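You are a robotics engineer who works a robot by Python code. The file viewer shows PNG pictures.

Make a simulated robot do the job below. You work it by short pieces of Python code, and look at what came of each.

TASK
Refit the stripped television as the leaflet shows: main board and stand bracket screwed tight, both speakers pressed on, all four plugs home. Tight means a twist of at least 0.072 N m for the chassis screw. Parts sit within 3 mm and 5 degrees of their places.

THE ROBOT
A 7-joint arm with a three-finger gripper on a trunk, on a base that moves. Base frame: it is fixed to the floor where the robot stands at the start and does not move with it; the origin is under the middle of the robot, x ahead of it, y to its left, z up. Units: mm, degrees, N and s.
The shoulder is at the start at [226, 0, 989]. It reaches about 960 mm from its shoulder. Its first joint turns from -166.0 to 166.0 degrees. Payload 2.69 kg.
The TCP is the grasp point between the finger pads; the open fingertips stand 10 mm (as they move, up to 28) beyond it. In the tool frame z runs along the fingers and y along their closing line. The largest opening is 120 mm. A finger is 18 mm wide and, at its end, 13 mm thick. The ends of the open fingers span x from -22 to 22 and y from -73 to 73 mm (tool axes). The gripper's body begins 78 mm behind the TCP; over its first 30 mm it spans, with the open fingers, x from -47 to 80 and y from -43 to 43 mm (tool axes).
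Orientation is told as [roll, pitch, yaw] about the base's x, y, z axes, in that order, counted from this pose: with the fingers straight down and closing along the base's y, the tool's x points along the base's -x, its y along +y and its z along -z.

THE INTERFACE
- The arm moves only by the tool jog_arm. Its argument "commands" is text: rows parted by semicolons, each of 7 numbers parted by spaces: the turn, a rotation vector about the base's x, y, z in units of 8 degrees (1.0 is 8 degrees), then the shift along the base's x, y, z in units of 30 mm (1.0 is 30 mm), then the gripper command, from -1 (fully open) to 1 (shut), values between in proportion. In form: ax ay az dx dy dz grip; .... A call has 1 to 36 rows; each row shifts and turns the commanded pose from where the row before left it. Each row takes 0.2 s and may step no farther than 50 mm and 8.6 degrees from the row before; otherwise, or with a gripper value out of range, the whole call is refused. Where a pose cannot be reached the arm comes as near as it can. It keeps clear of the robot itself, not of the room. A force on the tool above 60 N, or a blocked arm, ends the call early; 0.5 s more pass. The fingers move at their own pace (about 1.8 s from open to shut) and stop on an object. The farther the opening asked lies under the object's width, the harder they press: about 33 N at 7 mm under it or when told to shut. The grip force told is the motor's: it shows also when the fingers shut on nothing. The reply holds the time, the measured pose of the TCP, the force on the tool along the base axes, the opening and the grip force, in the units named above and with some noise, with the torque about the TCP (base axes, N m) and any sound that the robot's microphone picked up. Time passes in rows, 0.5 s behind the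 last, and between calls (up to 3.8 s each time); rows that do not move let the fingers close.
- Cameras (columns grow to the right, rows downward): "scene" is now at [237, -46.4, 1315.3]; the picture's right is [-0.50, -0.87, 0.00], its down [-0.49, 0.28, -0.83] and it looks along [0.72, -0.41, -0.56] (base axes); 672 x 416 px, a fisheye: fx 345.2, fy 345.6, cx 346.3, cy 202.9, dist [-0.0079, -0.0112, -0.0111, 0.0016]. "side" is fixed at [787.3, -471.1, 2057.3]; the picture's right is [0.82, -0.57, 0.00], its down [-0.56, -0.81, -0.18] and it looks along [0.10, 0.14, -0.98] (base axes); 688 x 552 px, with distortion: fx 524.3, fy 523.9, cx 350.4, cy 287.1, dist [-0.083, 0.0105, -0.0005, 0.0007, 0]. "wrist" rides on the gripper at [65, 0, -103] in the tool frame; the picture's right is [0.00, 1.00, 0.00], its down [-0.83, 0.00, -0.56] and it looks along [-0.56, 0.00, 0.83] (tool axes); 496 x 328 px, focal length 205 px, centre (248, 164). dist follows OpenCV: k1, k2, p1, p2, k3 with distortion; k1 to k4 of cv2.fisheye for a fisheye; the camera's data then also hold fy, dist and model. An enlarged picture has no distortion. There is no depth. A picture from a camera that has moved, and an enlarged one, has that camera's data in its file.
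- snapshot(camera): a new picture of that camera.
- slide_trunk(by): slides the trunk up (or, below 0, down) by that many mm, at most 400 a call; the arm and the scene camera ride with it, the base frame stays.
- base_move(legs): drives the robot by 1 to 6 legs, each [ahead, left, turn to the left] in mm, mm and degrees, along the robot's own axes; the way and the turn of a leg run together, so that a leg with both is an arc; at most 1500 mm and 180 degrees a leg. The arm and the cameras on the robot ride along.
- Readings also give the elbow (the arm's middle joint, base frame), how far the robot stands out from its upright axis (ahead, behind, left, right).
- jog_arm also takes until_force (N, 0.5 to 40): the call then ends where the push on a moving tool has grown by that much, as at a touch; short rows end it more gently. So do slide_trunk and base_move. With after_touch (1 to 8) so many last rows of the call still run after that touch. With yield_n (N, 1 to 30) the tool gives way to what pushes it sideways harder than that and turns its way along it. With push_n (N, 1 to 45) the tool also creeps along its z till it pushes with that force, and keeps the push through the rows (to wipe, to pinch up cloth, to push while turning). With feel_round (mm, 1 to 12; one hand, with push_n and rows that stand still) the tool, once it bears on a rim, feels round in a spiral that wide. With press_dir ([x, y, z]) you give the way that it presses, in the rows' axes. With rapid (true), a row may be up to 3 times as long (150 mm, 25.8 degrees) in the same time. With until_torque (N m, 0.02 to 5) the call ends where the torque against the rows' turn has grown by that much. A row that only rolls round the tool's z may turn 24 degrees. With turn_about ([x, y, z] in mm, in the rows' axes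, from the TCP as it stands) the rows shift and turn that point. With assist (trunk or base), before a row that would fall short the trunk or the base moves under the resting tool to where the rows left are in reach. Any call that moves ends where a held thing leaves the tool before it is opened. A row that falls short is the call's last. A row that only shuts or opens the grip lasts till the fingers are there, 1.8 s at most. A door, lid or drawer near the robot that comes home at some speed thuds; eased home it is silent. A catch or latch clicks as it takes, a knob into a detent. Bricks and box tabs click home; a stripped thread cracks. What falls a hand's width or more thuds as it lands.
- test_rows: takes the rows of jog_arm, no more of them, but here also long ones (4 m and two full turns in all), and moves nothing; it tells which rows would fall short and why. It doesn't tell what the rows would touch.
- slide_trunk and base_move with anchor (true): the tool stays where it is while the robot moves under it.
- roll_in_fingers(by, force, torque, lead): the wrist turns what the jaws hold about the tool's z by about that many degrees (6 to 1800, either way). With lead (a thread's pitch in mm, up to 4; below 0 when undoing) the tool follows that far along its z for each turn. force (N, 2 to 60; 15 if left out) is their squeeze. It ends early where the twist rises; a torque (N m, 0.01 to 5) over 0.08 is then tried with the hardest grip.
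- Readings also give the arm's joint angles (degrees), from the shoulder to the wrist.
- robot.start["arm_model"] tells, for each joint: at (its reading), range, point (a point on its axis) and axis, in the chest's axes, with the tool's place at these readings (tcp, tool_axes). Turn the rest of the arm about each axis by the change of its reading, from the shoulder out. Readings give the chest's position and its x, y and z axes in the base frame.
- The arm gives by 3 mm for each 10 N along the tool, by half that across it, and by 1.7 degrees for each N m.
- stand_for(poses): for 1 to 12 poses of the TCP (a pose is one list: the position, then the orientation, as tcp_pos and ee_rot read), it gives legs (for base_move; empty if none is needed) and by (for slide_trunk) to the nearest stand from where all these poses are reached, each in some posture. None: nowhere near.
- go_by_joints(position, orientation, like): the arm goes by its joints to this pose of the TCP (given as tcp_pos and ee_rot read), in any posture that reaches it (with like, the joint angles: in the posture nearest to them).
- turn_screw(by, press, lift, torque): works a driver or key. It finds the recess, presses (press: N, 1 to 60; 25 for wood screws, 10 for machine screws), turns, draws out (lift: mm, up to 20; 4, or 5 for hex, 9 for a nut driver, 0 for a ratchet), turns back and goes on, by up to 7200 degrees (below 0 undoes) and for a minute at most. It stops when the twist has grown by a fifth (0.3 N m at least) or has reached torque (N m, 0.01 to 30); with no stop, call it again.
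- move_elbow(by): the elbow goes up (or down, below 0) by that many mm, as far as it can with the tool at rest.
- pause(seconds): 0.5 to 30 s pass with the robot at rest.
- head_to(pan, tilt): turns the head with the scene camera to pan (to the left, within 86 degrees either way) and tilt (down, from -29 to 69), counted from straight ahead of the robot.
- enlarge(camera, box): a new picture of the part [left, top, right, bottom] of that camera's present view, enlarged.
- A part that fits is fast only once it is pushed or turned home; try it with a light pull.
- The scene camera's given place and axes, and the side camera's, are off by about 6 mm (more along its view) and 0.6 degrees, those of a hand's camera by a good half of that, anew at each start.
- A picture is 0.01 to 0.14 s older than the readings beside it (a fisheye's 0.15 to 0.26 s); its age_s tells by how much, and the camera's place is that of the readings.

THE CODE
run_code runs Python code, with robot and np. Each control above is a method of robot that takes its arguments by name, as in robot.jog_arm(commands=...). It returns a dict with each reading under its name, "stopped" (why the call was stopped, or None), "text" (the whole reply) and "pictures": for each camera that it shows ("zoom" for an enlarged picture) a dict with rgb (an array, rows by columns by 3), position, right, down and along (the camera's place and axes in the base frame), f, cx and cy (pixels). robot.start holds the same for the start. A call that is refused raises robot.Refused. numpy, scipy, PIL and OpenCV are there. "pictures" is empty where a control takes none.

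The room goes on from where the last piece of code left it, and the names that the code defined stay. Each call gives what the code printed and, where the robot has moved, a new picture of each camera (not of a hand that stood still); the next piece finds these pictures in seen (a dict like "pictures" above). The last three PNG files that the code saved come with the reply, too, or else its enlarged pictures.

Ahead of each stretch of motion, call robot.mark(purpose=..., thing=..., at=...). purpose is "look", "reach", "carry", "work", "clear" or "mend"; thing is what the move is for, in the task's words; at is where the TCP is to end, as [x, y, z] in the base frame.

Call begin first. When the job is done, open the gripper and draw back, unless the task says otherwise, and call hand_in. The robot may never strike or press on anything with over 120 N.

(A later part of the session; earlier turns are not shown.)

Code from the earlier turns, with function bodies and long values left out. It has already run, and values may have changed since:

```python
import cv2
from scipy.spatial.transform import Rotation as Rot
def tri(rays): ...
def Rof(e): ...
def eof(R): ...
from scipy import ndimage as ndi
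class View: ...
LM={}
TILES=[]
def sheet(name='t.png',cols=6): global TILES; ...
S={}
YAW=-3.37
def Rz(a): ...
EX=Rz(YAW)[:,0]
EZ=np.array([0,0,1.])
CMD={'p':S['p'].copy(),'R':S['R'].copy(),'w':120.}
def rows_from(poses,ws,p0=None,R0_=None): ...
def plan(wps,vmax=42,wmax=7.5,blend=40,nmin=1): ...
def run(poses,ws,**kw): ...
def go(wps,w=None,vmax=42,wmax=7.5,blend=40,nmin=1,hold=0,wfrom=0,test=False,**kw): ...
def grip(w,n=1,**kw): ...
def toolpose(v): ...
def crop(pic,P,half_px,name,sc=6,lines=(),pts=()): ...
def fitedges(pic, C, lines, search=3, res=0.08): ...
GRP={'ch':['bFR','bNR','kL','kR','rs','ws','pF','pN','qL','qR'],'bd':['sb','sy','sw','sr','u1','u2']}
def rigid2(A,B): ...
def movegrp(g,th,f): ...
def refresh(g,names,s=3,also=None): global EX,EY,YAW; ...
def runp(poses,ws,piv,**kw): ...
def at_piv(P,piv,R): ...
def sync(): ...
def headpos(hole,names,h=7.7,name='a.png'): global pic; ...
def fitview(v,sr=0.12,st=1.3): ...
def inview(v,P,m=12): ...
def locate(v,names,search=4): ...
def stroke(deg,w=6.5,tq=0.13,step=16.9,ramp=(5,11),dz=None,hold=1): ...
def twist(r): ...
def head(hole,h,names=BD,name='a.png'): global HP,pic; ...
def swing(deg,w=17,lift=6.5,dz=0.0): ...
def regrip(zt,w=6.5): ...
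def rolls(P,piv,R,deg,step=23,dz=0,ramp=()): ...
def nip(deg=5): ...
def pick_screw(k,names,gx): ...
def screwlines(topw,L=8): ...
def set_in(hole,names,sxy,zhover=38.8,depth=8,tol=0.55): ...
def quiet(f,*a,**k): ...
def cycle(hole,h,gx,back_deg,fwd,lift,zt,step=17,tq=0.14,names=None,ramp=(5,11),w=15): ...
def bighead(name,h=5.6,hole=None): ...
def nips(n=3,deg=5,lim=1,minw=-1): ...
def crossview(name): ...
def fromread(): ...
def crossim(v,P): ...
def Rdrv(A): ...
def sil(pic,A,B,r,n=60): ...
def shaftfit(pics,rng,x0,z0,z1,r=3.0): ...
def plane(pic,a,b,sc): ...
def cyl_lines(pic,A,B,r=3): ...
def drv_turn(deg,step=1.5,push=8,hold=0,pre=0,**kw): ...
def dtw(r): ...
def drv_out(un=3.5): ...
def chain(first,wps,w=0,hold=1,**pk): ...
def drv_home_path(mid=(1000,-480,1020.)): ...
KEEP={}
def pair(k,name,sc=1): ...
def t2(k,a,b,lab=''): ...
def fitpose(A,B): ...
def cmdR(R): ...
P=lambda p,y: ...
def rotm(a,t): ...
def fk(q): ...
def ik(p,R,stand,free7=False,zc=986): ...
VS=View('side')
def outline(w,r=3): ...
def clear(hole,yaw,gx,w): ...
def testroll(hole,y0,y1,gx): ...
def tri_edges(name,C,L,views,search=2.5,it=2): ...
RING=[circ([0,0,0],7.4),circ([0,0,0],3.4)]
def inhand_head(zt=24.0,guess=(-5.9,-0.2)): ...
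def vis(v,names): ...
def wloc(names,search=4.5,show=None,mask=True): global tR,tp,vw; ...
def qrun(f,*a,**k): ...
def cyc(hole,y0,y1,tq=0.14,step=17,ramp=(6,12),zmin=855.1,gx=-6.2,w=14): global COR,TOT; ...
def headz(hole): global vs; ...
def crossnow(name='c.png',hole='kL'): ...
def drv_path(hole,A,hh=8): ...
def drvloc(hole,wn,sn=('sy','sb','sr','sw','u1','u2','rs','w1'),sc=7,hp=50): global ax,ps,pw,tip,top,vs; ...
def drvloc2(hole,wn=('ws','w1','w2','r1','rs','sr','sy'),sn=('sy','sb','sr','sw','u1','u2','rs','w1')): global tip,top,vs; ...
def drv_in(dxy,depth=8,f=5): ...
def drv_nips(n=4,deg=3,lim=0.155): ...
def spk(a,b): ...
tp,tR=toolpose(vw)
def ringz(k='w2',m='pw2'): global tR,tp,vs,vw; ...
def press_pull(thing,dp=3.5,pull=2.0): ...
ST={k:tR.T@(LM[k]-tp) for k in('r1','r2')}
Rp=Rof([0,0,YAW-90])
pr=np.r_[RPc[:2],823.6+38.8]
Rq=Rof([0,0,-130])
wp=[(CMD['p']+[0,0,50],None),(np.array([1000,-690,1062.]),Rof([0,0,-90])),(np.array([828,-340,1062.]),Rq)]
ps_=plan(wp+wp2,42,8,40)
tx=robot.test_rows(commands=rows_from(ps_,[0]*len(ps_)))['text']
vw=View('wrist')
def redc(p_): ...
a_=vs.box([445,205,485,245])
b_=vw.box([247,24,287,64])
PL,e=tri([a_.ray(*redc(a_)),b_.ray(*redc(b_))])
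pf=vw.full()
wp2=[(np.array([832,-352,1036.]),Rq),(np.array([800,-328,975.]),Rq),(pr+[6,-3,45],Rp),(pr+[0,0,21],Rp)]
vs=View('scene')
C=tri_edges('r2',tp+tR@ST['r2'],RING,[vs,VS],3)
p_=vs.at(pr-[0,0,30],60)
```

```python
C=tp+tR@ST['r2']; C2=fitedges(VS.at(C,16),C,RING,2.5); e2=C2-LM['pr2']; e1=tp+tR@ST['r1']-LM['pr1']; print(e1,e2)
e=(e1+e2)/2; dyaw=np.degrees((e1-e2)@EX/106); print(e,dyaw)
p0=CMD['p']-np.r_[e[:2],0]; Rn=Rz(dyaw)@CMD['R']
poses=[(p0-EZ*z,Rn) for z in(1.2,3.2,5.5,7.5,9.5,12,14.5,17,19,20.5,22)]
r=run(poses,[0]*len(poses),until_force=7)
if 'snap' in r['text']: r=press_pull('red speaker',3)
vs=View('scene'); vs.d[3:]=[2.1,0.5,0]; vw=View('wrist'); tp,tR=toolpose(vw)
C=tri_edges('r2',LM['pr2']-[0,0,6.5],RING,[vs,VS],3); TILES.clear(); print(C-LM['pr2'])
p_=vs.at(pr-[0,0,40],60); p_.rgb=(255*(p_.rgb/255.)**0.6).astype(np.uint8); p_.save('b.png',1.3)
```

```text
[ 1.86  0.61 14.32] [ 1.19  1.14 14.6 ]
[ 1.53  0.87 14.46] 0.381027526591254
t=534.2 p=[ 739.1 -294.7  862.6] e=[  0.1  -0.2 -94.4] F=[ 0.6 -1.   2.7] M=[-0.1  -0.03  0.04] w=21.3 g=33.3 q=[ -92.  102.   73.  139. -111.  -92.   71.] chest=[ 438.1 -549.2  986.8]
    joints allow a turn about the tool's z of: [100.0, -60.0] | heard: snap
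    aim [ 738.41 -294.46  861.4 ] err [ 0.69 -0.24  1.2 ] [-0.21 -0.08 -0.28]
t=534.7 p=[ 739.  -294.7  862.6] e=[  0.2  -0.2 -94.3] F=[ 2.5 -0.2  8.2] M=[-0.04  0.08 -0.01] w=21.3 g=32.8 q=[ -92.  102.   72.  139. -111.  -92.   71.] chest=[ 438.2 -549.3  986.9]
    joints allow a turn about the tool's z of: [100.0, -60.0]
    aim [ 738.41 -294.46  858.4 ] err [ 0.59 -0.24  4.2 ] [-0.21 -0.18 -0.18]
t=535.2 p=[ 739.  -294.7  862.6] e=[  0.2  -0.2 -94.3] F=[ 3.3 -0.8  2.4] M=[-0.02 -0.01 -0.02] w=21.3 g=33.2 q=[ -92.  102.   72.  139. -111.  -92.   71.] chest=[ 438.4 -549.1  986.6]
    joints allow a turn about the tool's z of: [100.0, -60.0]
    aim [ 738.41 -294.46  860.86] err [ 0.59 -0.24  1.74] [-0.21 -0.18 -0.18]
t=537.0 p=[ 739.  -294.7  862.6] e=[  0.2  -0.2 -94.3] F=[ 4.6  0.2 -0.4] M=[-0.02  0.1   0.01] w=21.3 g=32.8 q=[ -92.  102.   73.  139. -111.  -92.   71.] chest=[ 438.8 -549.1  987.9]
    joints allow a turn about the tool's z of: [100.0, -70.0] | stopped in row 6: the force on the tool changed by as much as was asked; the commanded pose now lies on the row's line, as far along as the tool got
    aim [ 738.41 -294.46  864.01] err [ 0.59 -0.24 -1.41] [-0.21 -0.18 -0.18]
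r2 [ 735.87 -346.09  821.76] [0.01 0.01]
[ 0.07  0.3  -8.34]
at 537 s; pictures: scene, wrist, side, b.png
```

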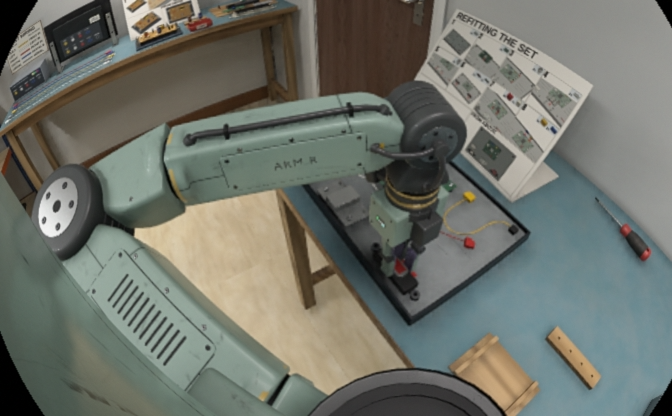

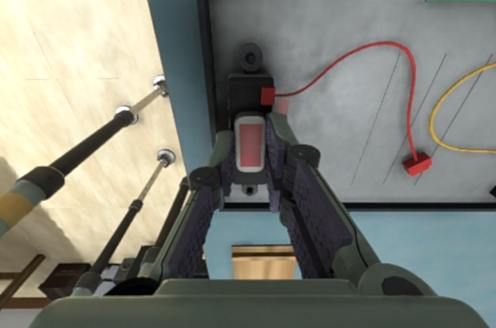

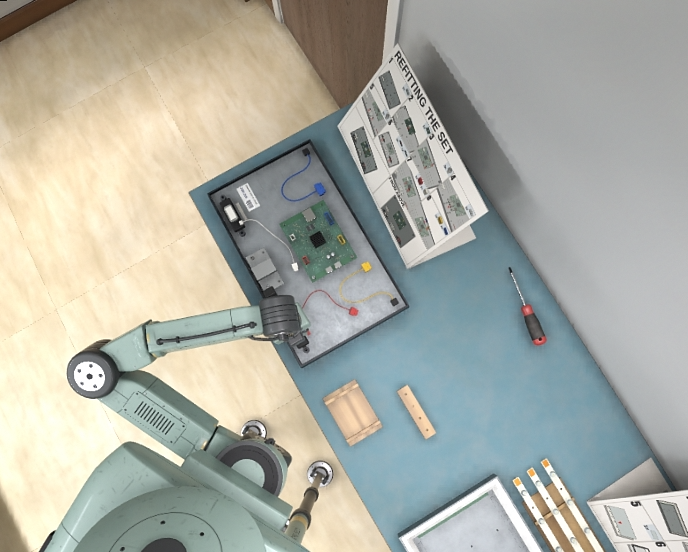

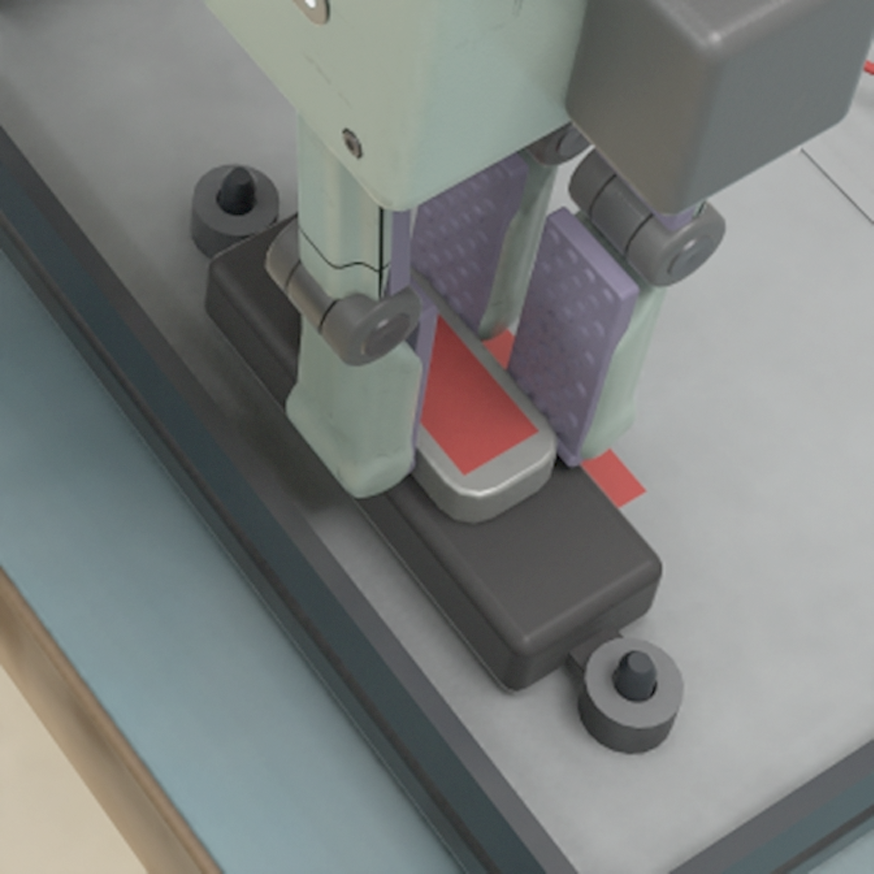

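```python
vs=View('scene'); locate(vs,['lT','rT']); LM['r2']=LM['pr2']-[0,0,6.5]; LM['r1']=LM['pr1']-[0,0,6.5]; GRP['ch']+=['r1','r2']; TILES.clear()
KEEP['rp']=(vs.at([868,-325,818],20),VS.at([868,-325,818],40)); pair('rp','a.png',1.1)
vw=View('wrist'); vw.at([868,-330,818],35).save('b.png',2)
```

```text
view scene 273 d [ 0.08  0.01 -0.54  0.27  2.46 -0.46] {'lT': 0.1, 'rT': 0.11} of 2
(672, 672, 3) (548, 688, 3)
at 537 s; pictures: a.png, b.png
```

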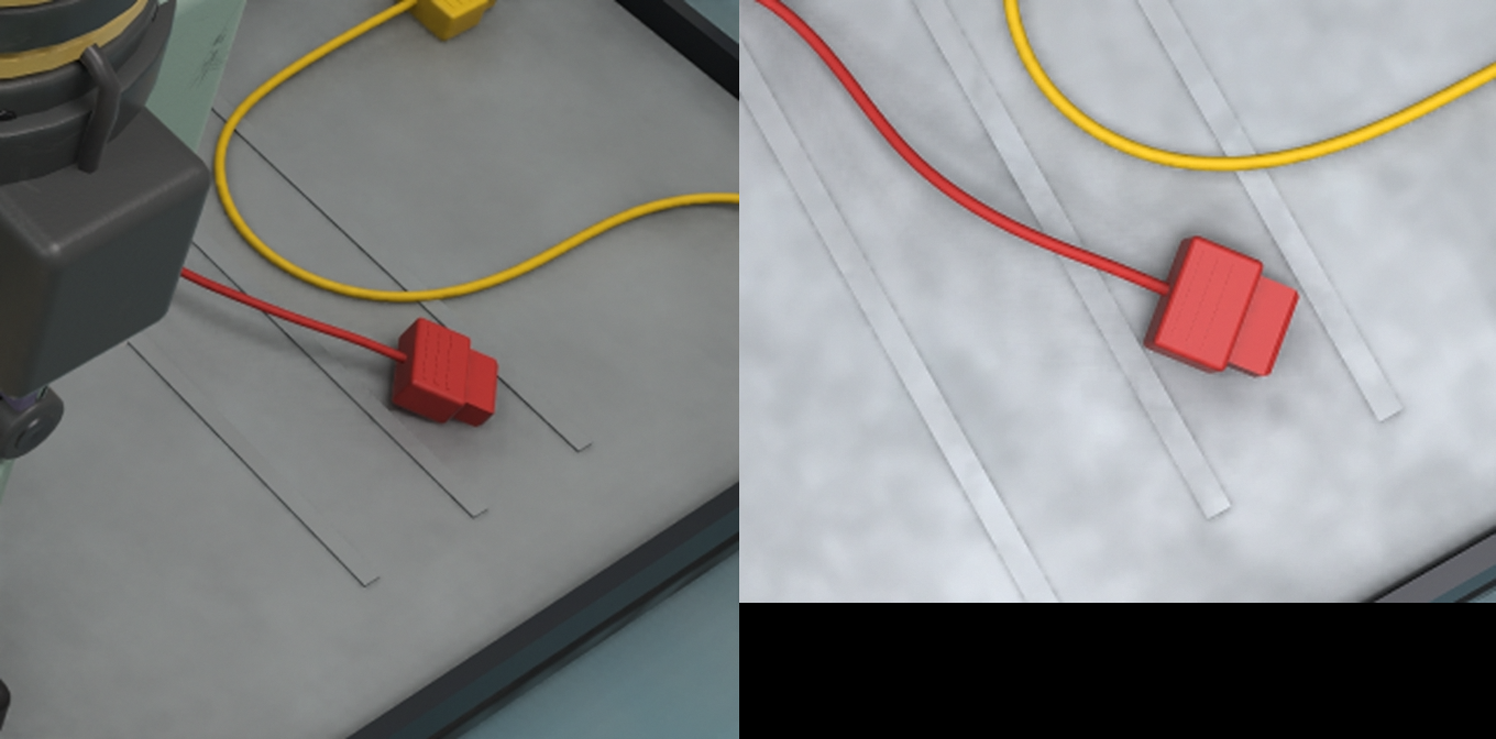

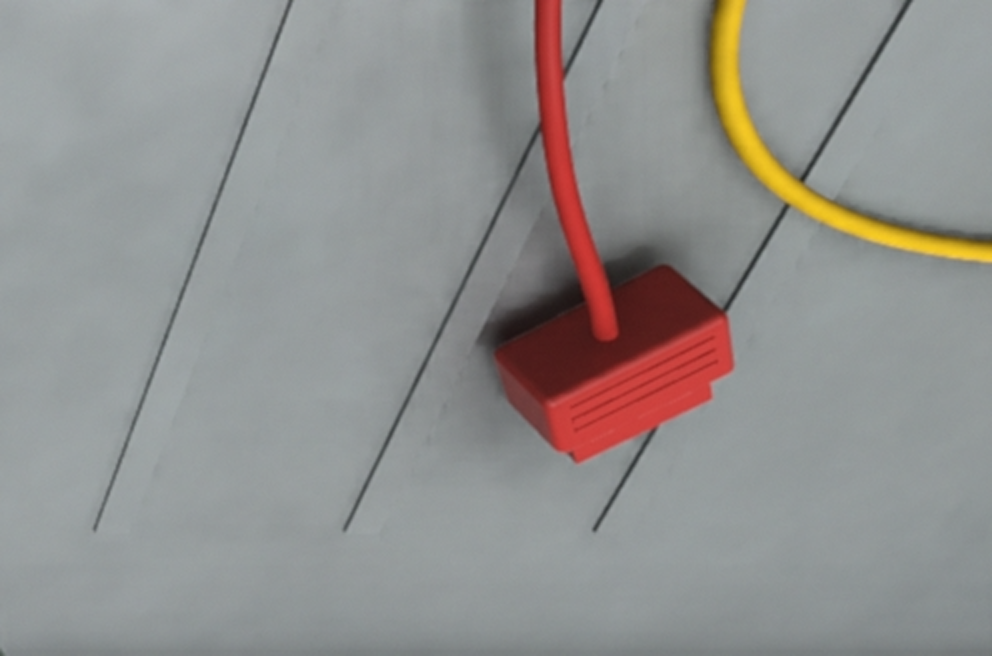

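```python
locate(vw,['r1']); tp,tR=toolpose(vw); TILES.clear()
pw_=vw.at([860,-305,818],50); pv_=VS.at([860,-305,818],45); pb_=vw.at([868,-330,818],35)
def cmask(p_,col):
    a=p_.rgb.astype(float)+8; R_,G_,B_=a[...,0],a[...,1],a[...,2]
    return {'red':(R_>1.5*G_)&(R_>1.5*B_)&(G_<1.4*B_),'yellow':(R_>1.5*B_)&(G_>1.35*B_),'blue':(B_>1.45*R_)&(B_>1.3*G_)}[col] if isinstance(col,str) else col(p_)
def cable3d(pa,pb,col,P0,d0,n=14,step=4.,dz=3):
    DA,DB=[cv2.GaussianBlur(cmask(p_,col).astype(np.float32),(0,0),2.5) for p_ in(pa,pb)]
    f=lambda D,p_,P:ndi.map_coordinates(D,(p_.proj(P)-0.5).reshape(-1,2)[:,::-1].T,order=1)
    P=np.array(P0,float); d=np.array(d0,float); d/=np.linalg.norm(d); out=[]
    for i in range(n):
        s=np.cross(EZ,d); s/=np.linalg.norm(s); rz=dz if i==0 else 2
        a,b=np.meshgrid(np.arange(-2.5,2.51,.1),np.arange(-rz,rz+.01,.1)); Q=P+d*step+a.reshape(-1,1)*s+b.reshape(-1,1)*EZ
        v=f(DA,pa,Q)*f(DB,pb,Q)
        if v.max()<0.2: break
        wv=np.maximum(0,v-0.6*v.max()); Pn=(Q*wv[:,None]).sum(0)/wv.sum()
        if i: d=(Pn-P)/np.linalg.norm(Pn-P)
        P=Pn; out.append(P)
    return np.array(out)
B_=KEEP['rp'][1]
def t3(a,b,l):
    P,e=tri([pb_.ray(*a,2),B_.ray(b[0]/1.1-672,b[1]/1.1)]); print(l,P,np.round(e,2)); return P
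vw.d[:]=0; pb_=vw.at([868,-330,818],35); locate(vw,['r1']); TILES.clear()
Pr=t3((605,333),(1167,290),'root'); c1=t3((727,314),(1196,235),'rear top L'); c2=t3((546,405),(1156,345),'rear top R'); c3=t3((558,451),(1222,372),'front top R'); c4=t3((735,370),(1264,261),'front top L'); c5=t3((494,353),(1144,347),'rear bot R'); c6=t3((577,463),(1269,376),'nose R'); c7=t3((714,397),(1300,291),'nose L')
print([round(np.linalg.norm(a-b),1) for a,b in[(c1,c2),(c2,c3),(c1,c4),(c2,c5),(c6,c7)]])
CB=cable3d(pv_,pw_,'red',Pr,(c1+c2-c3-c4)); print(CB.round(1))
```

```text
view wrist 274 d [ 0.05  0.02 -0.03 -0.58  1.91 -0.23] {'r1': 0.01} of 1
view wrist 274 d [ 0.05  0.02 -0.03 -0.58  1.91 -0.23] {'r1': 0.01} of 1
root [ 875.03 -326.35  821.53] [0.03 0.03]
rear top L [ 883.09 -322.29  825.19] [0.05 0.05]
rear top R [ 868.81 -332.67  825.13] [0.12 0.12]
front top R [ 874.98 -341.36  822.27] [0.12 0.12]
front top L [ 889.5  -331.19  822.77] [0.2 0.2]
rear bot R [ 867.64 -331.07  817.51] [0.11 0.11]
nose R [ 880.66 -345.65  819.29] [0.02 0.02]
nose L [ 891.95 -337.44  819.43] [0.13 0.13]
[np.float64(17.7), np.float64(11.0), np.float64(11.2), np.float64(7.9), np.float64(14.0)]
[[ 872.8 -323.1  822.6]
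 [ 870.6 -320.   823.7]
 [ 868.2 -316.9  824.8]
 [ 865.8 -313.9  825.8]
 [ 863.6 -310.8  826.5]
 [ 861.4 -307.5  826.6]
 [ 859.5 -303.9  826.5]
 [ 857.9 -300.3  826. ]
 [ 856.4 -296.6  825.6]
 [ 855.2 -292.8  825.1]
 [ 854.2 -288.9  824.4]
 [ 853.6 -285.   823.4]
 [ 853.3 -281.1  822.4]
 [ 853.  -277.3  821.5]]
at 537 s; pictures: 2543_zoom.png, 2544_zoom.png, 2545_zoom.png
```

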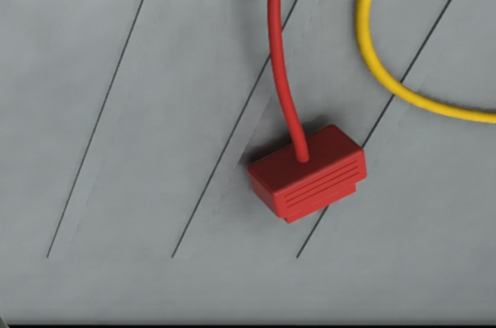

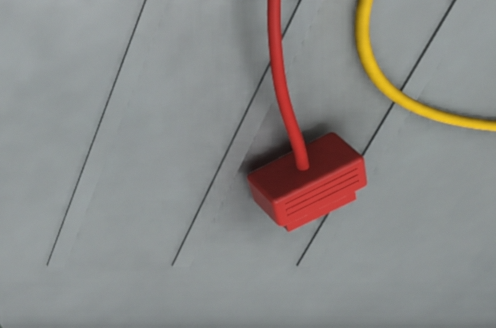

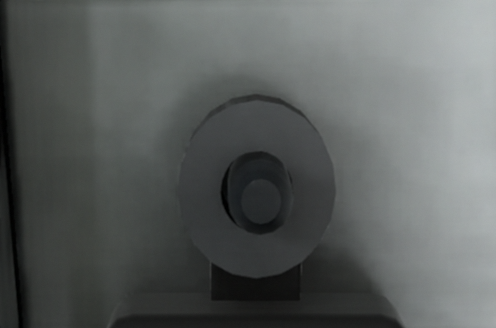

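```python
vs=View('scene'); vs.d[3:]=[2.1,0.5,0.5]; tp,tR=toolpose(vw)
C=tp+tR@[-45,0,-130]
def tb(x0,x1,y0,y1,z0,z1):
    return [np.array([tp+tR@[x,y,z] for x,y in[(x0,y0),(x1,y0),(x1,y1),(x0,y1),(x0,y0)]]) for z in(z0,z1)]
L=tb(-47,-20,-15,15,-98,-140)
vs.at(C,75).save('a.png',1.3,lines=L); VS.at(C,85).save('b.png',1.3,lines=L)
```

```text
at 537 s; pictures: a.png, b.png
```

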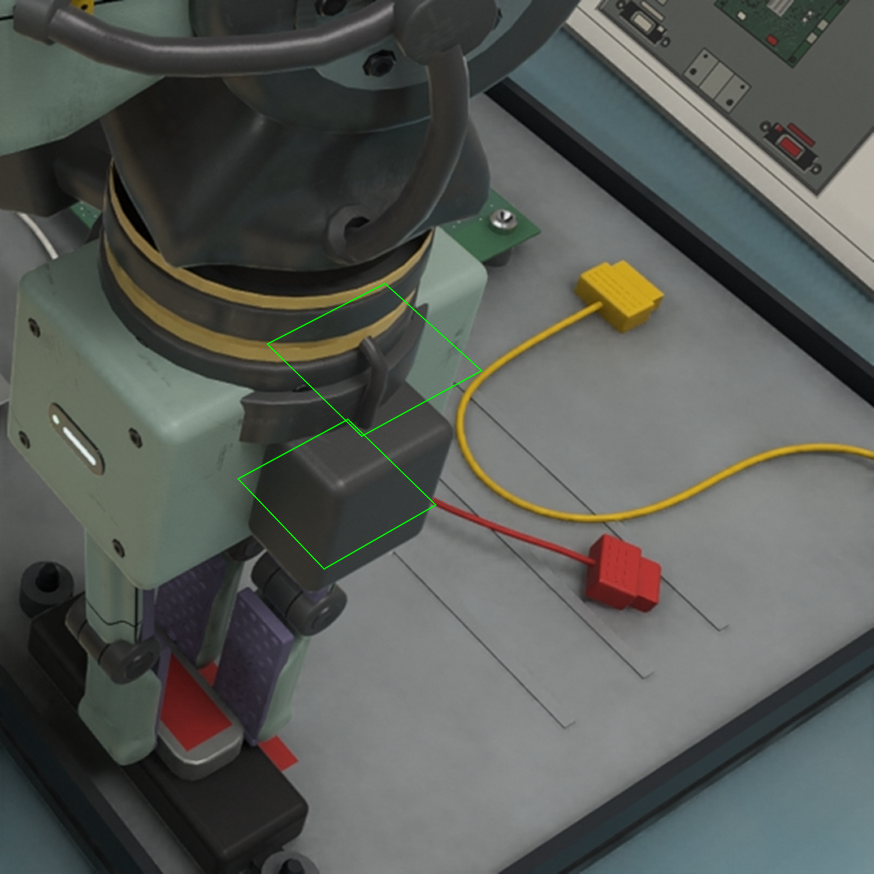

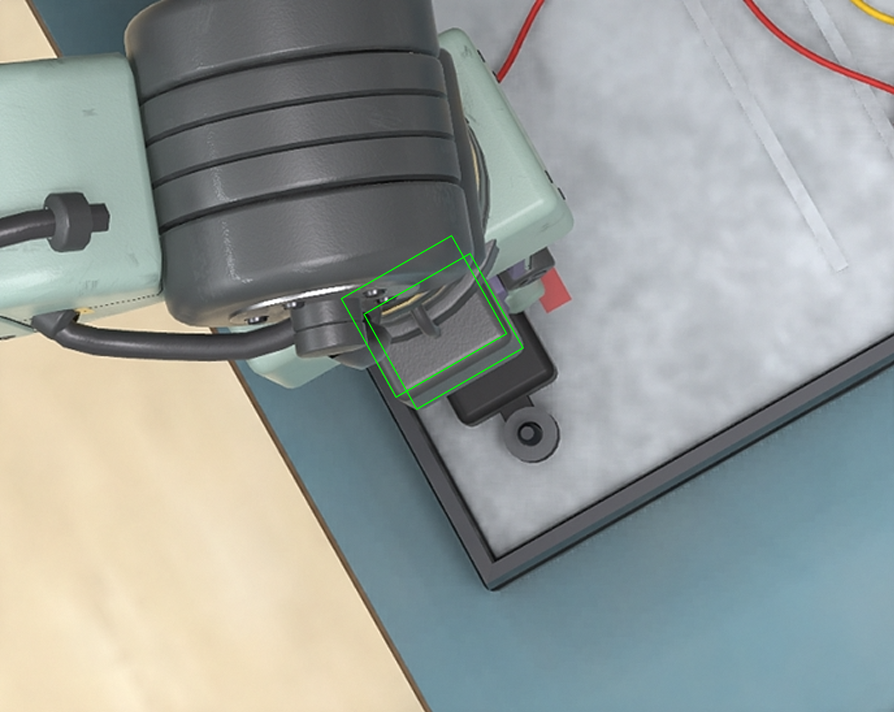

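```python
PW={'red':9.0,'white':7.0,'yellow':11.0,'blue':16.0}; SK={'red':'sr','white':'sw','yellow':'sy','blue':'sb'}
def Rins(tilt,A=None): return Rz(YAW if A is None else A)@Rot.from_euler('y',-tilt,degrees=True).as_matrix()@Rof([0,0,180])
Ry_=Rof([0,0,-54.5]); nd=Rz(-54.5)[:,0]; pg=np.r_[(Pr-24.5*nd)[:2],850.]
Ri=Rins(74); print(Ri.round(2),eof(Ri))
pi_=at_piv(LM['sr']+[0,0,5],[-44,0,34],Ri)[0]; print(pi_)
Rm=Rot.from_rotvec(Rot.from_matrix(Ri@Ry_.T).as_rotvec()*0.5).as_matrix()@Ry_; print(eof(Rm),Rm[:,2])
go([(CMD['p']+[0,0,35],None),(pg+[0,0,35],Ry_),(pg,Ry_),(pg+[0,0,50],Ry_),((pg+pi_)/2+[0,0,55],Rm),(pi_+[0,0,25],Ri),(pi_-[0,0,13],Ri)],wmax=12,test=True)
robot.mark(purpose='clear',thing='red speaker',at=[float(x) for x in CMD['p']])
grip(31); CMD['p']=CMD['p']+(tp-S['p'])
robot.mark(purpose='reach',thing='red plug',at=[float(x) for x in pg])
r=go([(CMD['p']+[0,0,32],None),(pg+[0,0,38],Ry_),(pg+[0,0,12],Ry_)],w=14,wfrom=3,blend=20,hold=1)
wloc(['r1','r2','rs','nT','u2','sr','rT']); TILES.clear(); print('root in tool',tR.T@(Pr-tp))
vw.at(Pr-nd*15,35).save('a.png',1.8,pts=[Pr]+list(CB[1::2]))
```

```text
[[ 0.27 -0.08  0.96]
 [-0.02 -1.   -0.08]
 [ 0.96 -0.   -0.28]] [ -0.   74.  175.5]
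[ 832.93 -165.39  893.4 ]
[  29.22   33.33 -102.42] [ 0.58  0.36 -0.73]
21 would fall short: row 14, 15, 18, 19, 20, 21 (row 14: joint 4 at its end (1 is at the shoulder); short by 4.0 mm and 6.0 degrees; another posture of the arm reaches the last pose; with assist the robot looks for a place from which the rows are in reach)
t=537.9 p=[ 739.  -294.7  862.6] e=[  0.2  -0.2 -94.3] F=[-0.5  0.3 -0.4] M=[-0.04 -0.01  0.04] w=31.0 g=0.1 q=[ -92.  102.   73.  139. -111.  -92.   71.] chest=[ 438.6 -549.1  987.9]
    mean force: [0.34, 0.32, 0.32] | joints allow a turn about the tool's z of: [100.0, -60.0]
    aim [ 739.  -294.7  862.6] err [0. 0. 0.] [0. 0. 0.]
t=540.1 p=[ 858.2 -307.7  861.8] e=[ -0.1   0.3 -54.8] F=[0.  0.2 1.1] M=[ 0.01 -0.02 -0.01] w=14.4 g=0.1 q=[ -70.  106.   80.  124. -109.  -89.   25.] chest=[ 438.6 -549.1  988.4]
    joints allow a turn about the tool's z of: [150.0, -100.0]
    aim [ 860.81 -306.41  862.  ] err [-2.61 -1.29 -0.2 ] [ 0.19  0.26 -0.3 ]
view wrist 276 d [-0.09  0.04 -0.02  0.15  0.6   0.75] {'r2': 0.08, 'rs': 0.1, 'u2': 0.03} of 3
tool [ 859.51 -308.64  863.12] [ -0.09   0.21 -54.54] cmd-tool [ 1.29  2.23 -1.12]
root in tool [-23.59   2.43  41.49]
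at 540 s; pictures: scene, wrist, side, a.png
```

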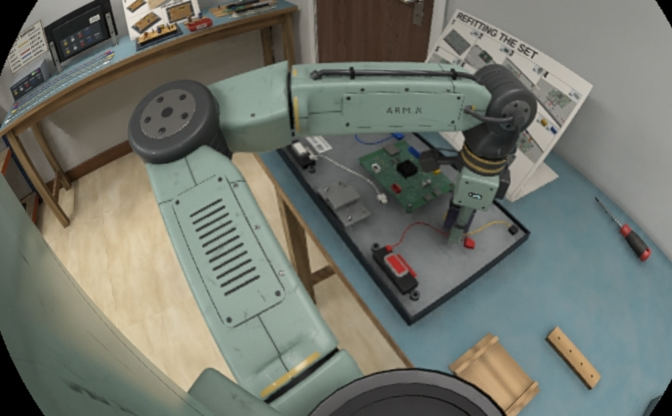

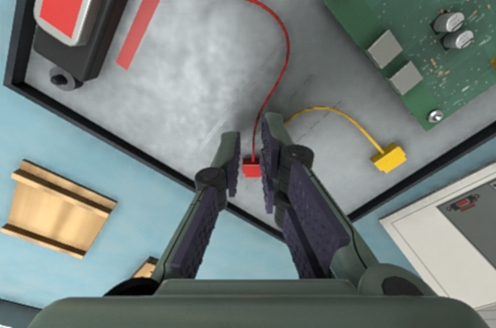

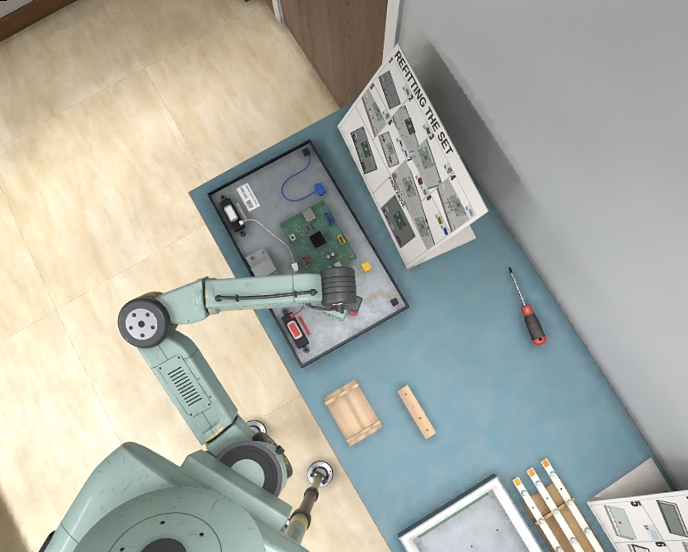

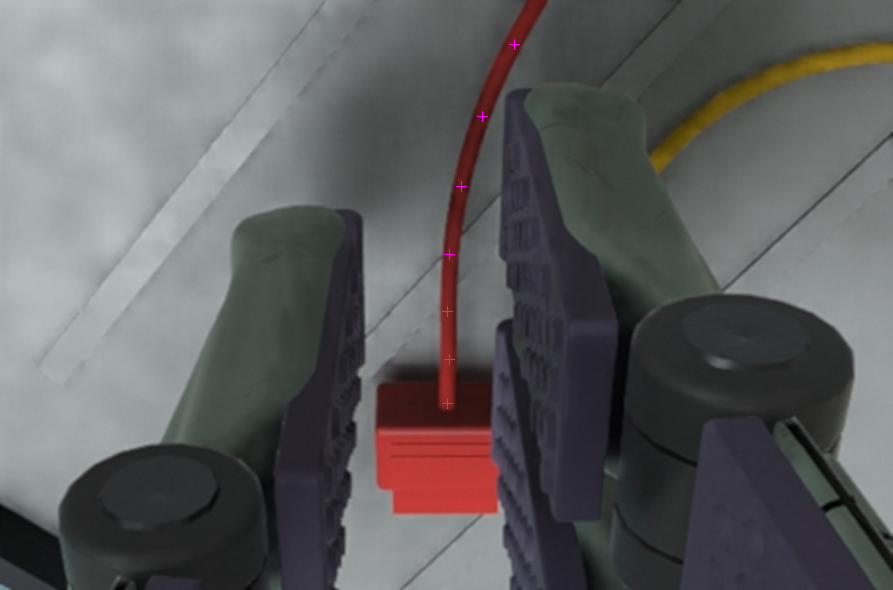

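```python
pg=np.r_[(Pr-26.7*nd+0.7*Rz(-54.5)[:,1])[:2],849.2]; sync()
RN=['r1','r2','rs','nT','u2','u1','sr','rT']
r=run([(pg+[0,0,z],CMD['R']) for z in(11.5,7,2.5,0,0)],[14]*5)
wloc(RN); TILES.clear(); t=tR.T@(Pr-tp); print('root in tool',t); sync()
if abs(t[0]+26.7)<0.8 and abs(t[1]+0.7)<1.5: r=grip(0)
else: r=run([(pg,CMD['R'])]*2,[14,0])
wloc(RN); TILES.clear(); t=tR.T@(Pr-tp); print('root in tool',t)
vs=View('scene'); locate(vs,['r1','r2','rs','nT','sr','sw','rT','lT']); TILES.clear()
vw.at(Pr-nd*15,35).save('a.png',1.6,pts=[Pr]); crop(vs.at(Pr-nd*15,25),Pr-nd*15,200,'b.png',2.2,pts=[Pr])
```

```text
t=541.2 p=[ 859.7 -304.6  847.3] e=[ -0.1   0.2 -54.5] F=[-0.2  0.5  0. ] M=[-0.01  0.   -0.05] w=14.4 g=0.0 q=[ -70.  105.   82.  124. -107.  -88.   25.] chest=[ 438.7 -549.1  988.4]
    joints allow a turn about the tool's z of: [150.0, -110.0]
    aim [ 860.1  -304.21  849.2 ] err [-0.4  -0.39 -1.9 ] [0.1 0.2 0. ]
view wrist 277 d [-0.11  0.04 -0.04 -0.1   0.36  0.41] {'r2': 0.08, 'rs': 0.1, 'u2': 0.07, 'u1': 0.04} of 4
tool [ 859.74 -302.77  848.27] [ -0.16   0.21 -54.13] cmd-tool [ 0.35 -1.43  0.93]
root in tool [-28.16  -1.36  26.64]
t=542.6 p=[ 859.8 -305.8  849.4] e=[ -0.1   0.2 -54.5] F=[-0.7  0.1  0.5] M=[ 0.02 -0.01  0.03] w=1.1 g=30.4 q=[ -70.  105.   82.  124. -107.  -88.   25.] chest=[ 438.6 -549.1  988.4]
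    joints allow a turn about the tool's z of: [150.0, -110.0]
    aim [ 860.1  -304.21  849.2 ] err [-0.3  -1.59  0.2 ] [0.1 0.2 0. ]
view wrist 278 d [-0.03 -0.03  0.03 -0.81  1.17  1.76] {'r2': 0.1, 'rs': 0.13, 'u2': 0.06, 'u1': 0.03} of 4
tool [ 859.92 -304.37  849.5 ] [ -0.08   0.15 -54.12] cmd-tool [ 0.18  0.16 -0.3 ]
root in tool [-26.74  -0.6   27.9 ]
view scene 279 d [ 0.08 -0.   -0.    2.69 -0.07  0.16] {'r2': 0.1, 'nT': 0.23, 'sr': 0.11, 'sw': 0.03, 'rT': 0.09} of 8
at 543 s; pictures: scene, wrist, side, a.png, b.png
```

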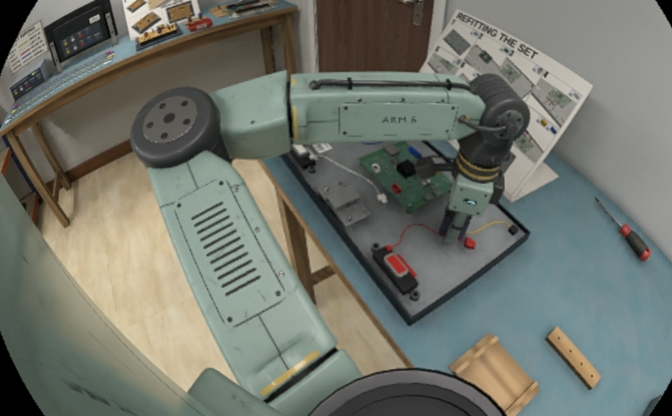

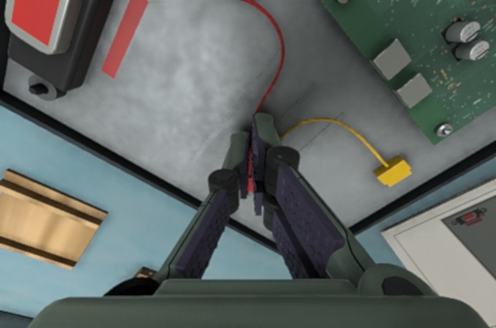

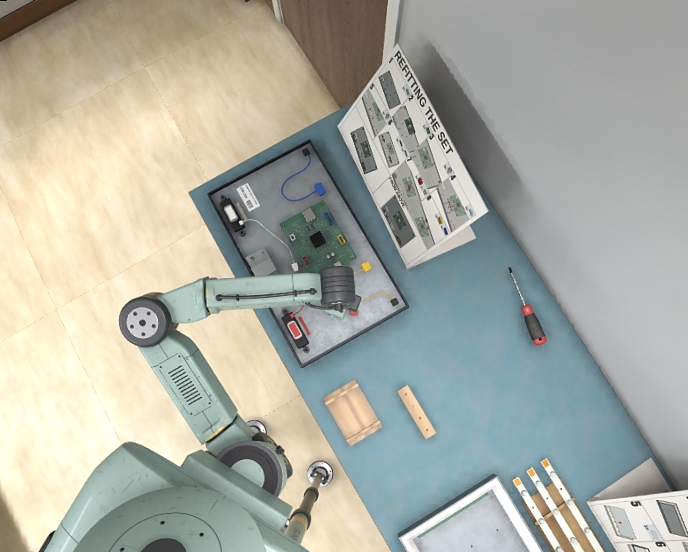

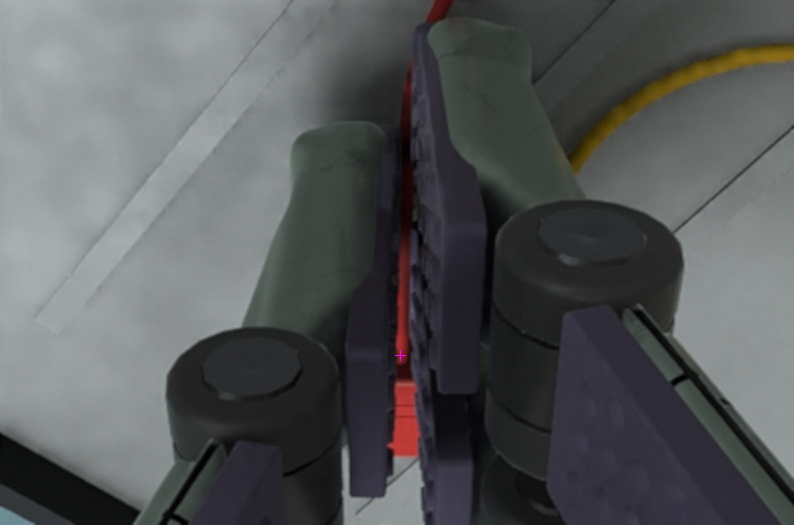

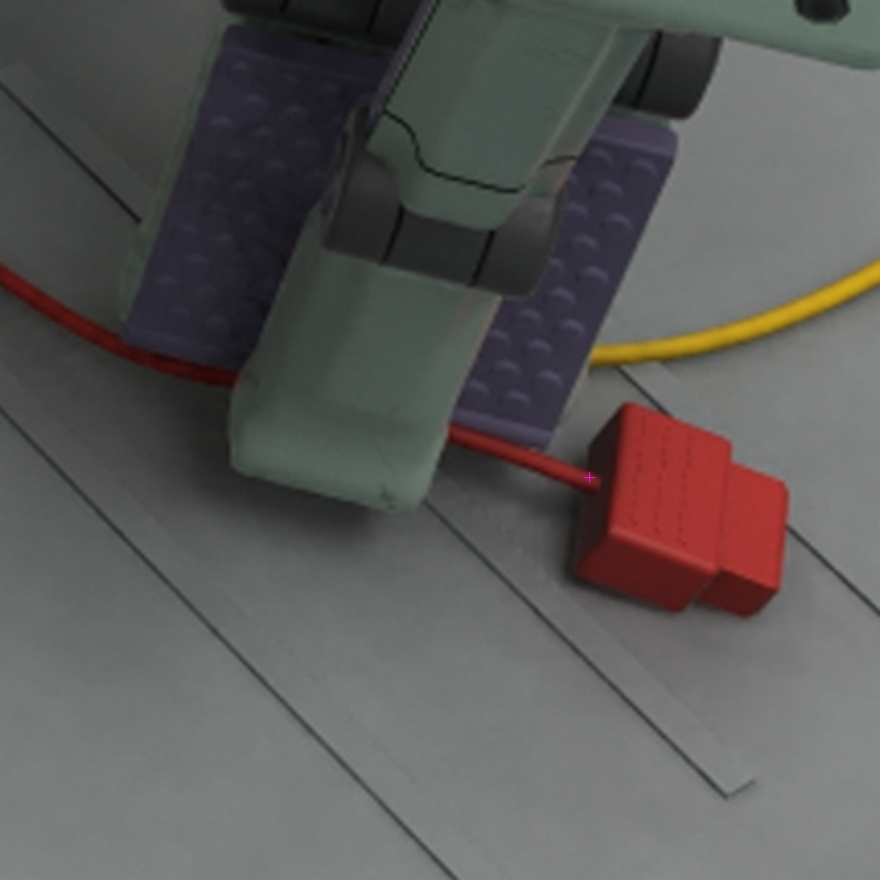

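```python
p_=vs.at(Pr-nd*15,25); p_.rgb=(255*(p_.rgb/255.)**0.6).astype(np.uint8)
pad=[np.array([tp+tR@[x,1,z] for x,z in[(a,10),(a,28),(b,28),(b,10)]]) for a,b in[(4,22),(-22,-4)]]
q=crop(p_,Pr-nd*25,230,'b.png',2.2,pts=[Pr]+list(CB),lines=pad)
pw_=vw.at(Pr-nd*35,45); pw_.save('a.png',1.8,pts=[Pr]+list(CB))
C2=cable3d(p_,pw_,'red',tp+tR@[20,0,29],tR@[1,0.3,0],n=8,dz=6); print(((C2-tp)@tR).round(1))
```

```text
[[23.1  3.4 29.6]
 [26.5  6.  31.1]
 [29.5  8.4 32.7]
 [32.5 10.5 33.6]
 [35.9 12.5 34. ]
 [39.4 14.4 34.1]
 [43.  16.2 34.3]
 [46.7 17.6 34.4]]
at 543 s; pictures: b.png, a.png
```

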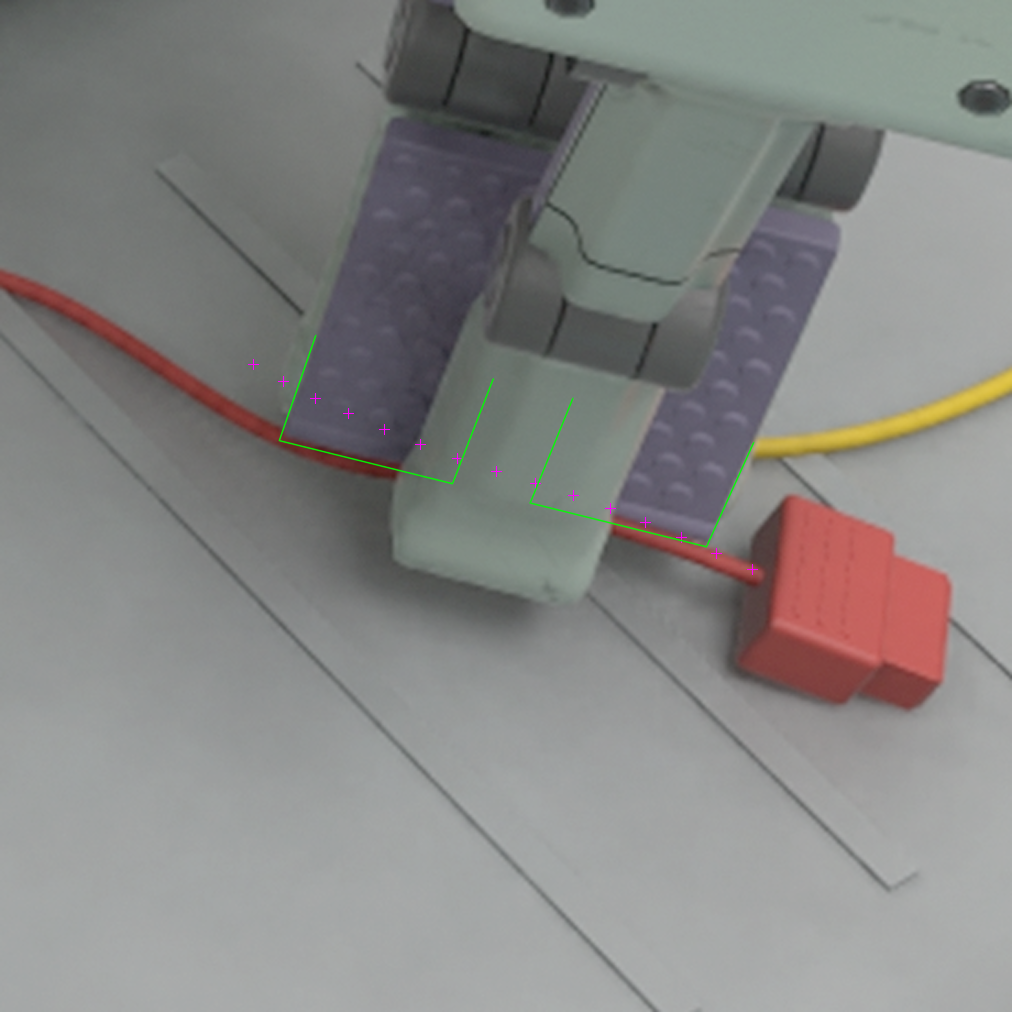

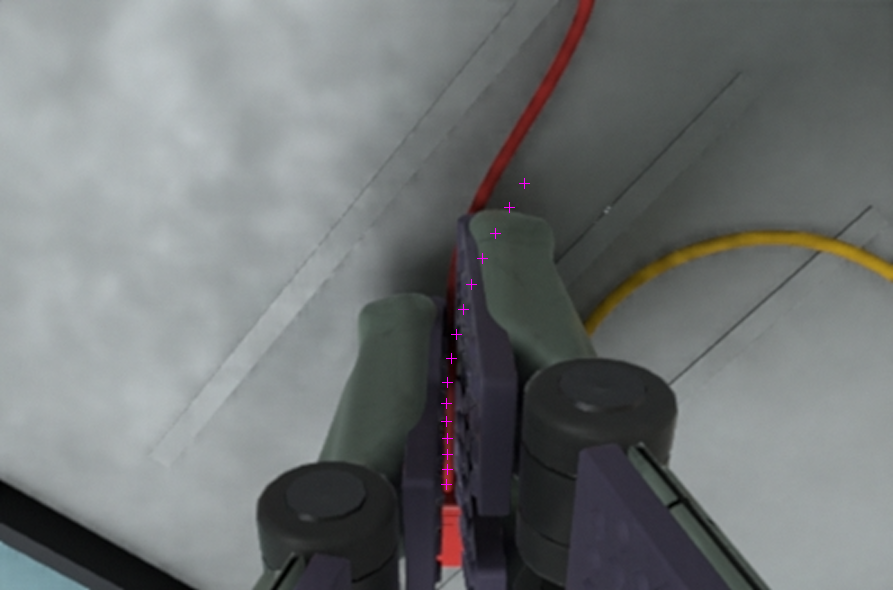

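```python
robot.mark(purpose='mend',thing='red plug lead, grip anew',at=[float(x) for x in CMD['p']])
sync(); r=grip(22)
wloc(RN); TILES.clear()
vs=View('scene'); quiet(locate,vs,['r2','nT','sr','sw','rT']); TILES.clear()
p_=vs.at(Pr-nd*15,25); pw_=vw.at(Pr-nd*25,45)
C1=cable3d(p_,pw_,'red',Pr-[0,0,0.5],-nd,n=16,dz=4); print(((C1-tp)@tR).round(1))
C2=cable3d(p_,pw_,'red',tp+tR@[14,2,27],tR@[1,0.3,0],n=6,dz=7); print(((C2-tp)@tR).round(1))
p_.rgb=(255*(p_.rgb/255.)**0.6).astype(np.uint8); crop(p_,Pr-nd*25,230,'b.png',1.8,pts=[Pr]+list(CB)); pw_.save('a.png',1.6,pts=[Pr]+list(CB))
```

```text
t=543.5 p=[ 859.8 -305.8  849.4] e=[ -0.1   0.2 -54.5] F=[-0.3  0.5 -0.6] M=[ 0.02 -0.01 -0.03] w=21.9 g=0.0 q=[ -70.  105.   82.  124. -107.  -88.   25.] chest=[ 438.6 -549.1  988.4]
    mean force: [-0.35, 0.06, -0.5] | joints allow a turn about the tool's z of: [150.0, -110.0]
    aim [ 859.92 -304.37  849.5 ] err [-0.12 -1.43 -0.1 ] [0.1 0.2 0. ]
view wrist 280 d [-0.04 -0.02  0.03 -0.79  1.3   1.84] {'r2': 0.1, 'rs': 0.13, 'u2': 0.06, 'u1': 0.03} of 4
tool [ 859.92 -304.35  849.48] [ -0.09   0.14 -54.12] cmd-tool [-0.   -0.02  0.02]
[[-22.8  -0.9  27.9]
 [-18.8  -0.3  28.3]
 [-14.7  -0.3  28. ]]
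[[17.3  5.  30.1]
 [20.9  6.8 30.8]
 [24.3  8.9 31.8]
 [27.5 11.  32.7]
 [30.9 13.  33.3]
 [34.3 14.9 33.7]]
at 544 s; pictures: scene, wrist, side, b.png, a.png
```

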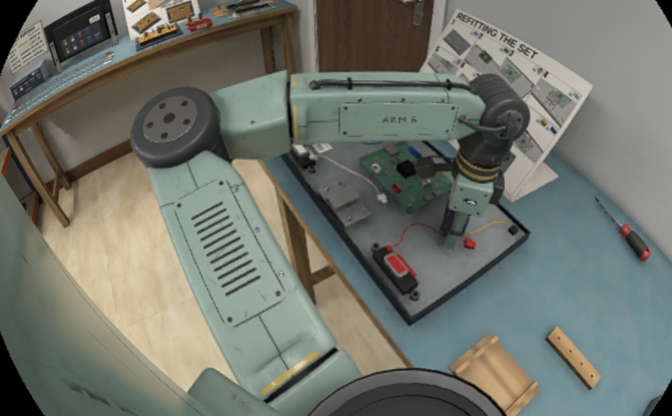

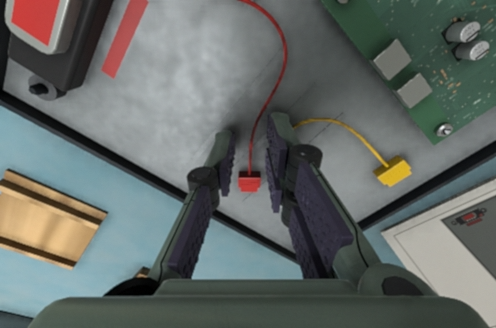

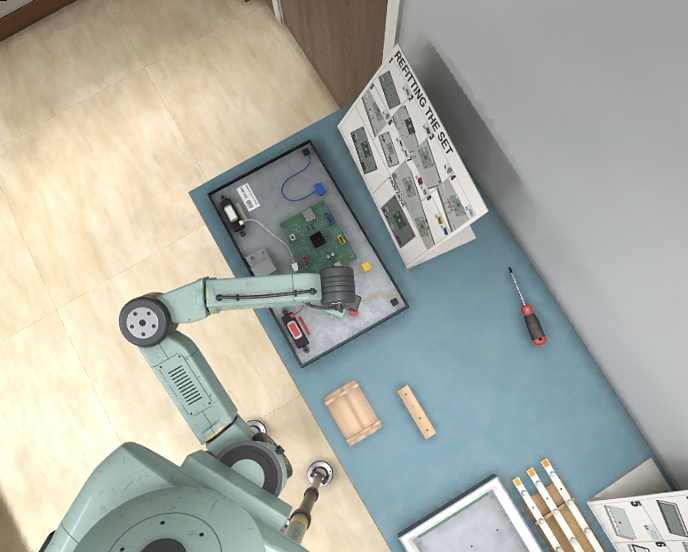

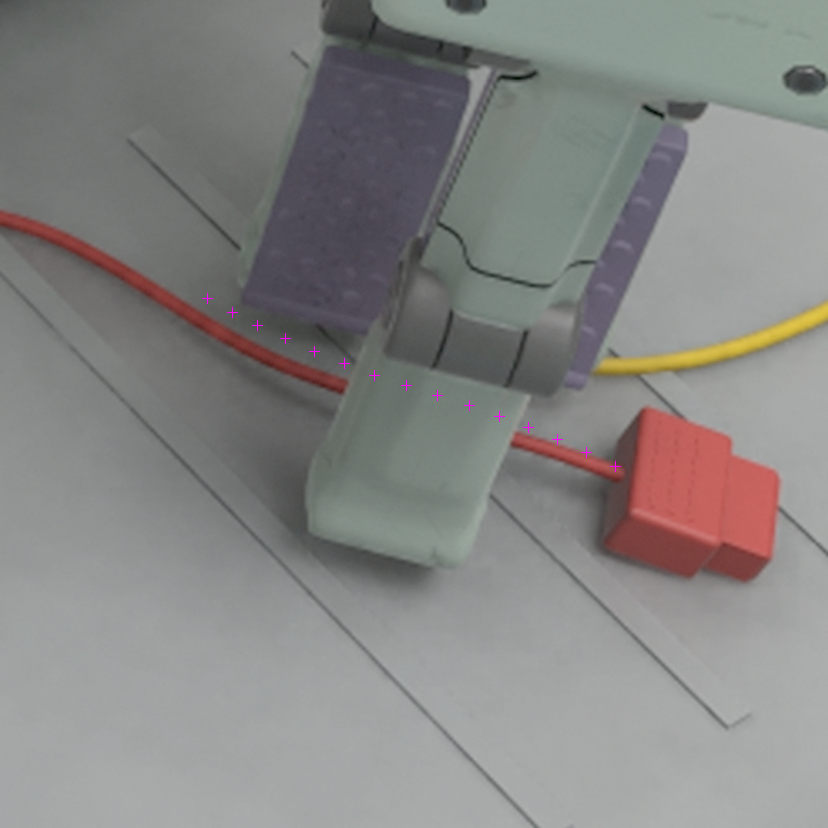

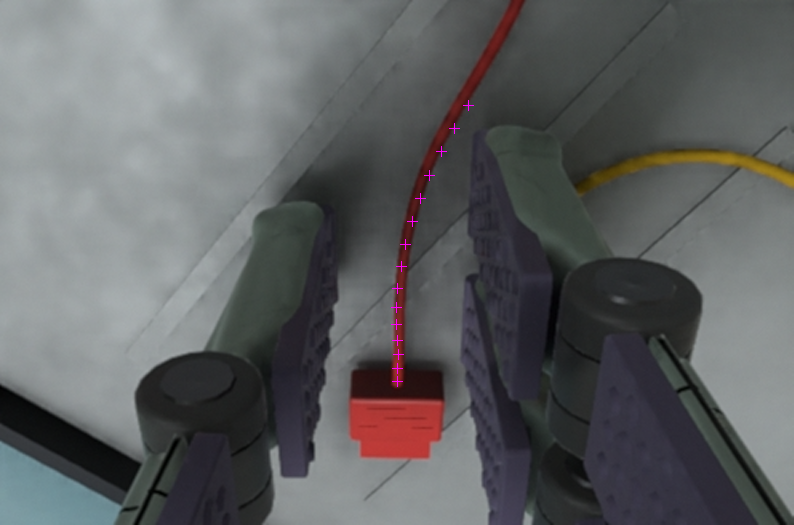

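```python
sync(); Pr=tp+tR@np.array([-26.9,-0.5,28.1]); pg=np.r_[(Pr-4*nd)[:2],845.4]
robot.mark(purpose='reach',thing='red plug',at=[float(x) for x in pg])
p0=CMD['p'].copy(); poses=[(p0,CMD['R'])]+[(p0+(pg-p0)*u,CMD['R']) for u in(0.3,0.75,1,1)]
r=run(poses,[27]*5)
wloc(RN,mask=False); TILES.clear(); t=tR.T@(Pr-tp); print('root in tool',t)
def plugwire(root,R,hw,ht=4.3):
    # R columns: nose axis, width axis, thickness axis
    L=[]
    for a0,a1,w_,t_ in[(0,12,hw,ht),(12,20,hw-2,3.0)]:
        cs=[(w_,t_),(w_,-t_),(-w_,-t_),(-w_,t_),(w_,t_)]
        L+=[np.array([root+R@[a,y,z] for y,z in cs]) for a in(a0,a1)]+[np.array([root+R@[a,y,z] for a in(a0,a1)]) for y,z in cs[:4]]
    return L
def Rpl(az,al): return Rz(az)@Rot.from_euler('y',al,degrees=True).as_matrix()
vs=View('scene'); quiet(locate,vs,['r2','nT','sr','sw','rT']); TILES.clear()
L=plugwire(Pr,Rpl(-54.5,12),9)
vw.at(Pr+nd*5,22).save('a.png',1.6,lines=L)
p_=vs.at(Pr,25); p_.rgb=(255*(p_.rgb/255.)**0.6).astype(np.uint8); crop(p_,Pr,170,'b.png',2.2,lines=L)
```

```text
t=544.9 p=[ 872.5 -324.7  845.8] e=[  0.    0.3 -54.5] F=[0.1 0.1 1.7] M=[ 0.04 -0.03 -0.01] w=27.2 g=0.2 q=[ -66.  106.   83.  124. -107.  -87.   22.] chest=[ 438.5 -549.1  988. ]
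    joints allow a turn about the tool's z of: [150.0, -200.0]
    aim [ 872.88 -323.15  845.4 ] err [-0.38 -1.55  0.4 ] [0.24 0.17 0.  ]
view wrist 282 d [ 0.03  0.01 -0.04 -0.59  1.23  0.18] {'r2': 0.0, 'u1': 0.0} of 2
tool [ 872.59 -323.07  846.73] [  0.03   0.31 -54.15] cmd-tool [ 0.29 -0.07 -1.33]
root in tool [-4.37  0.15 25.4 ]
at 545 s; pictures: scene, wrist, side, a.png, b.png
```

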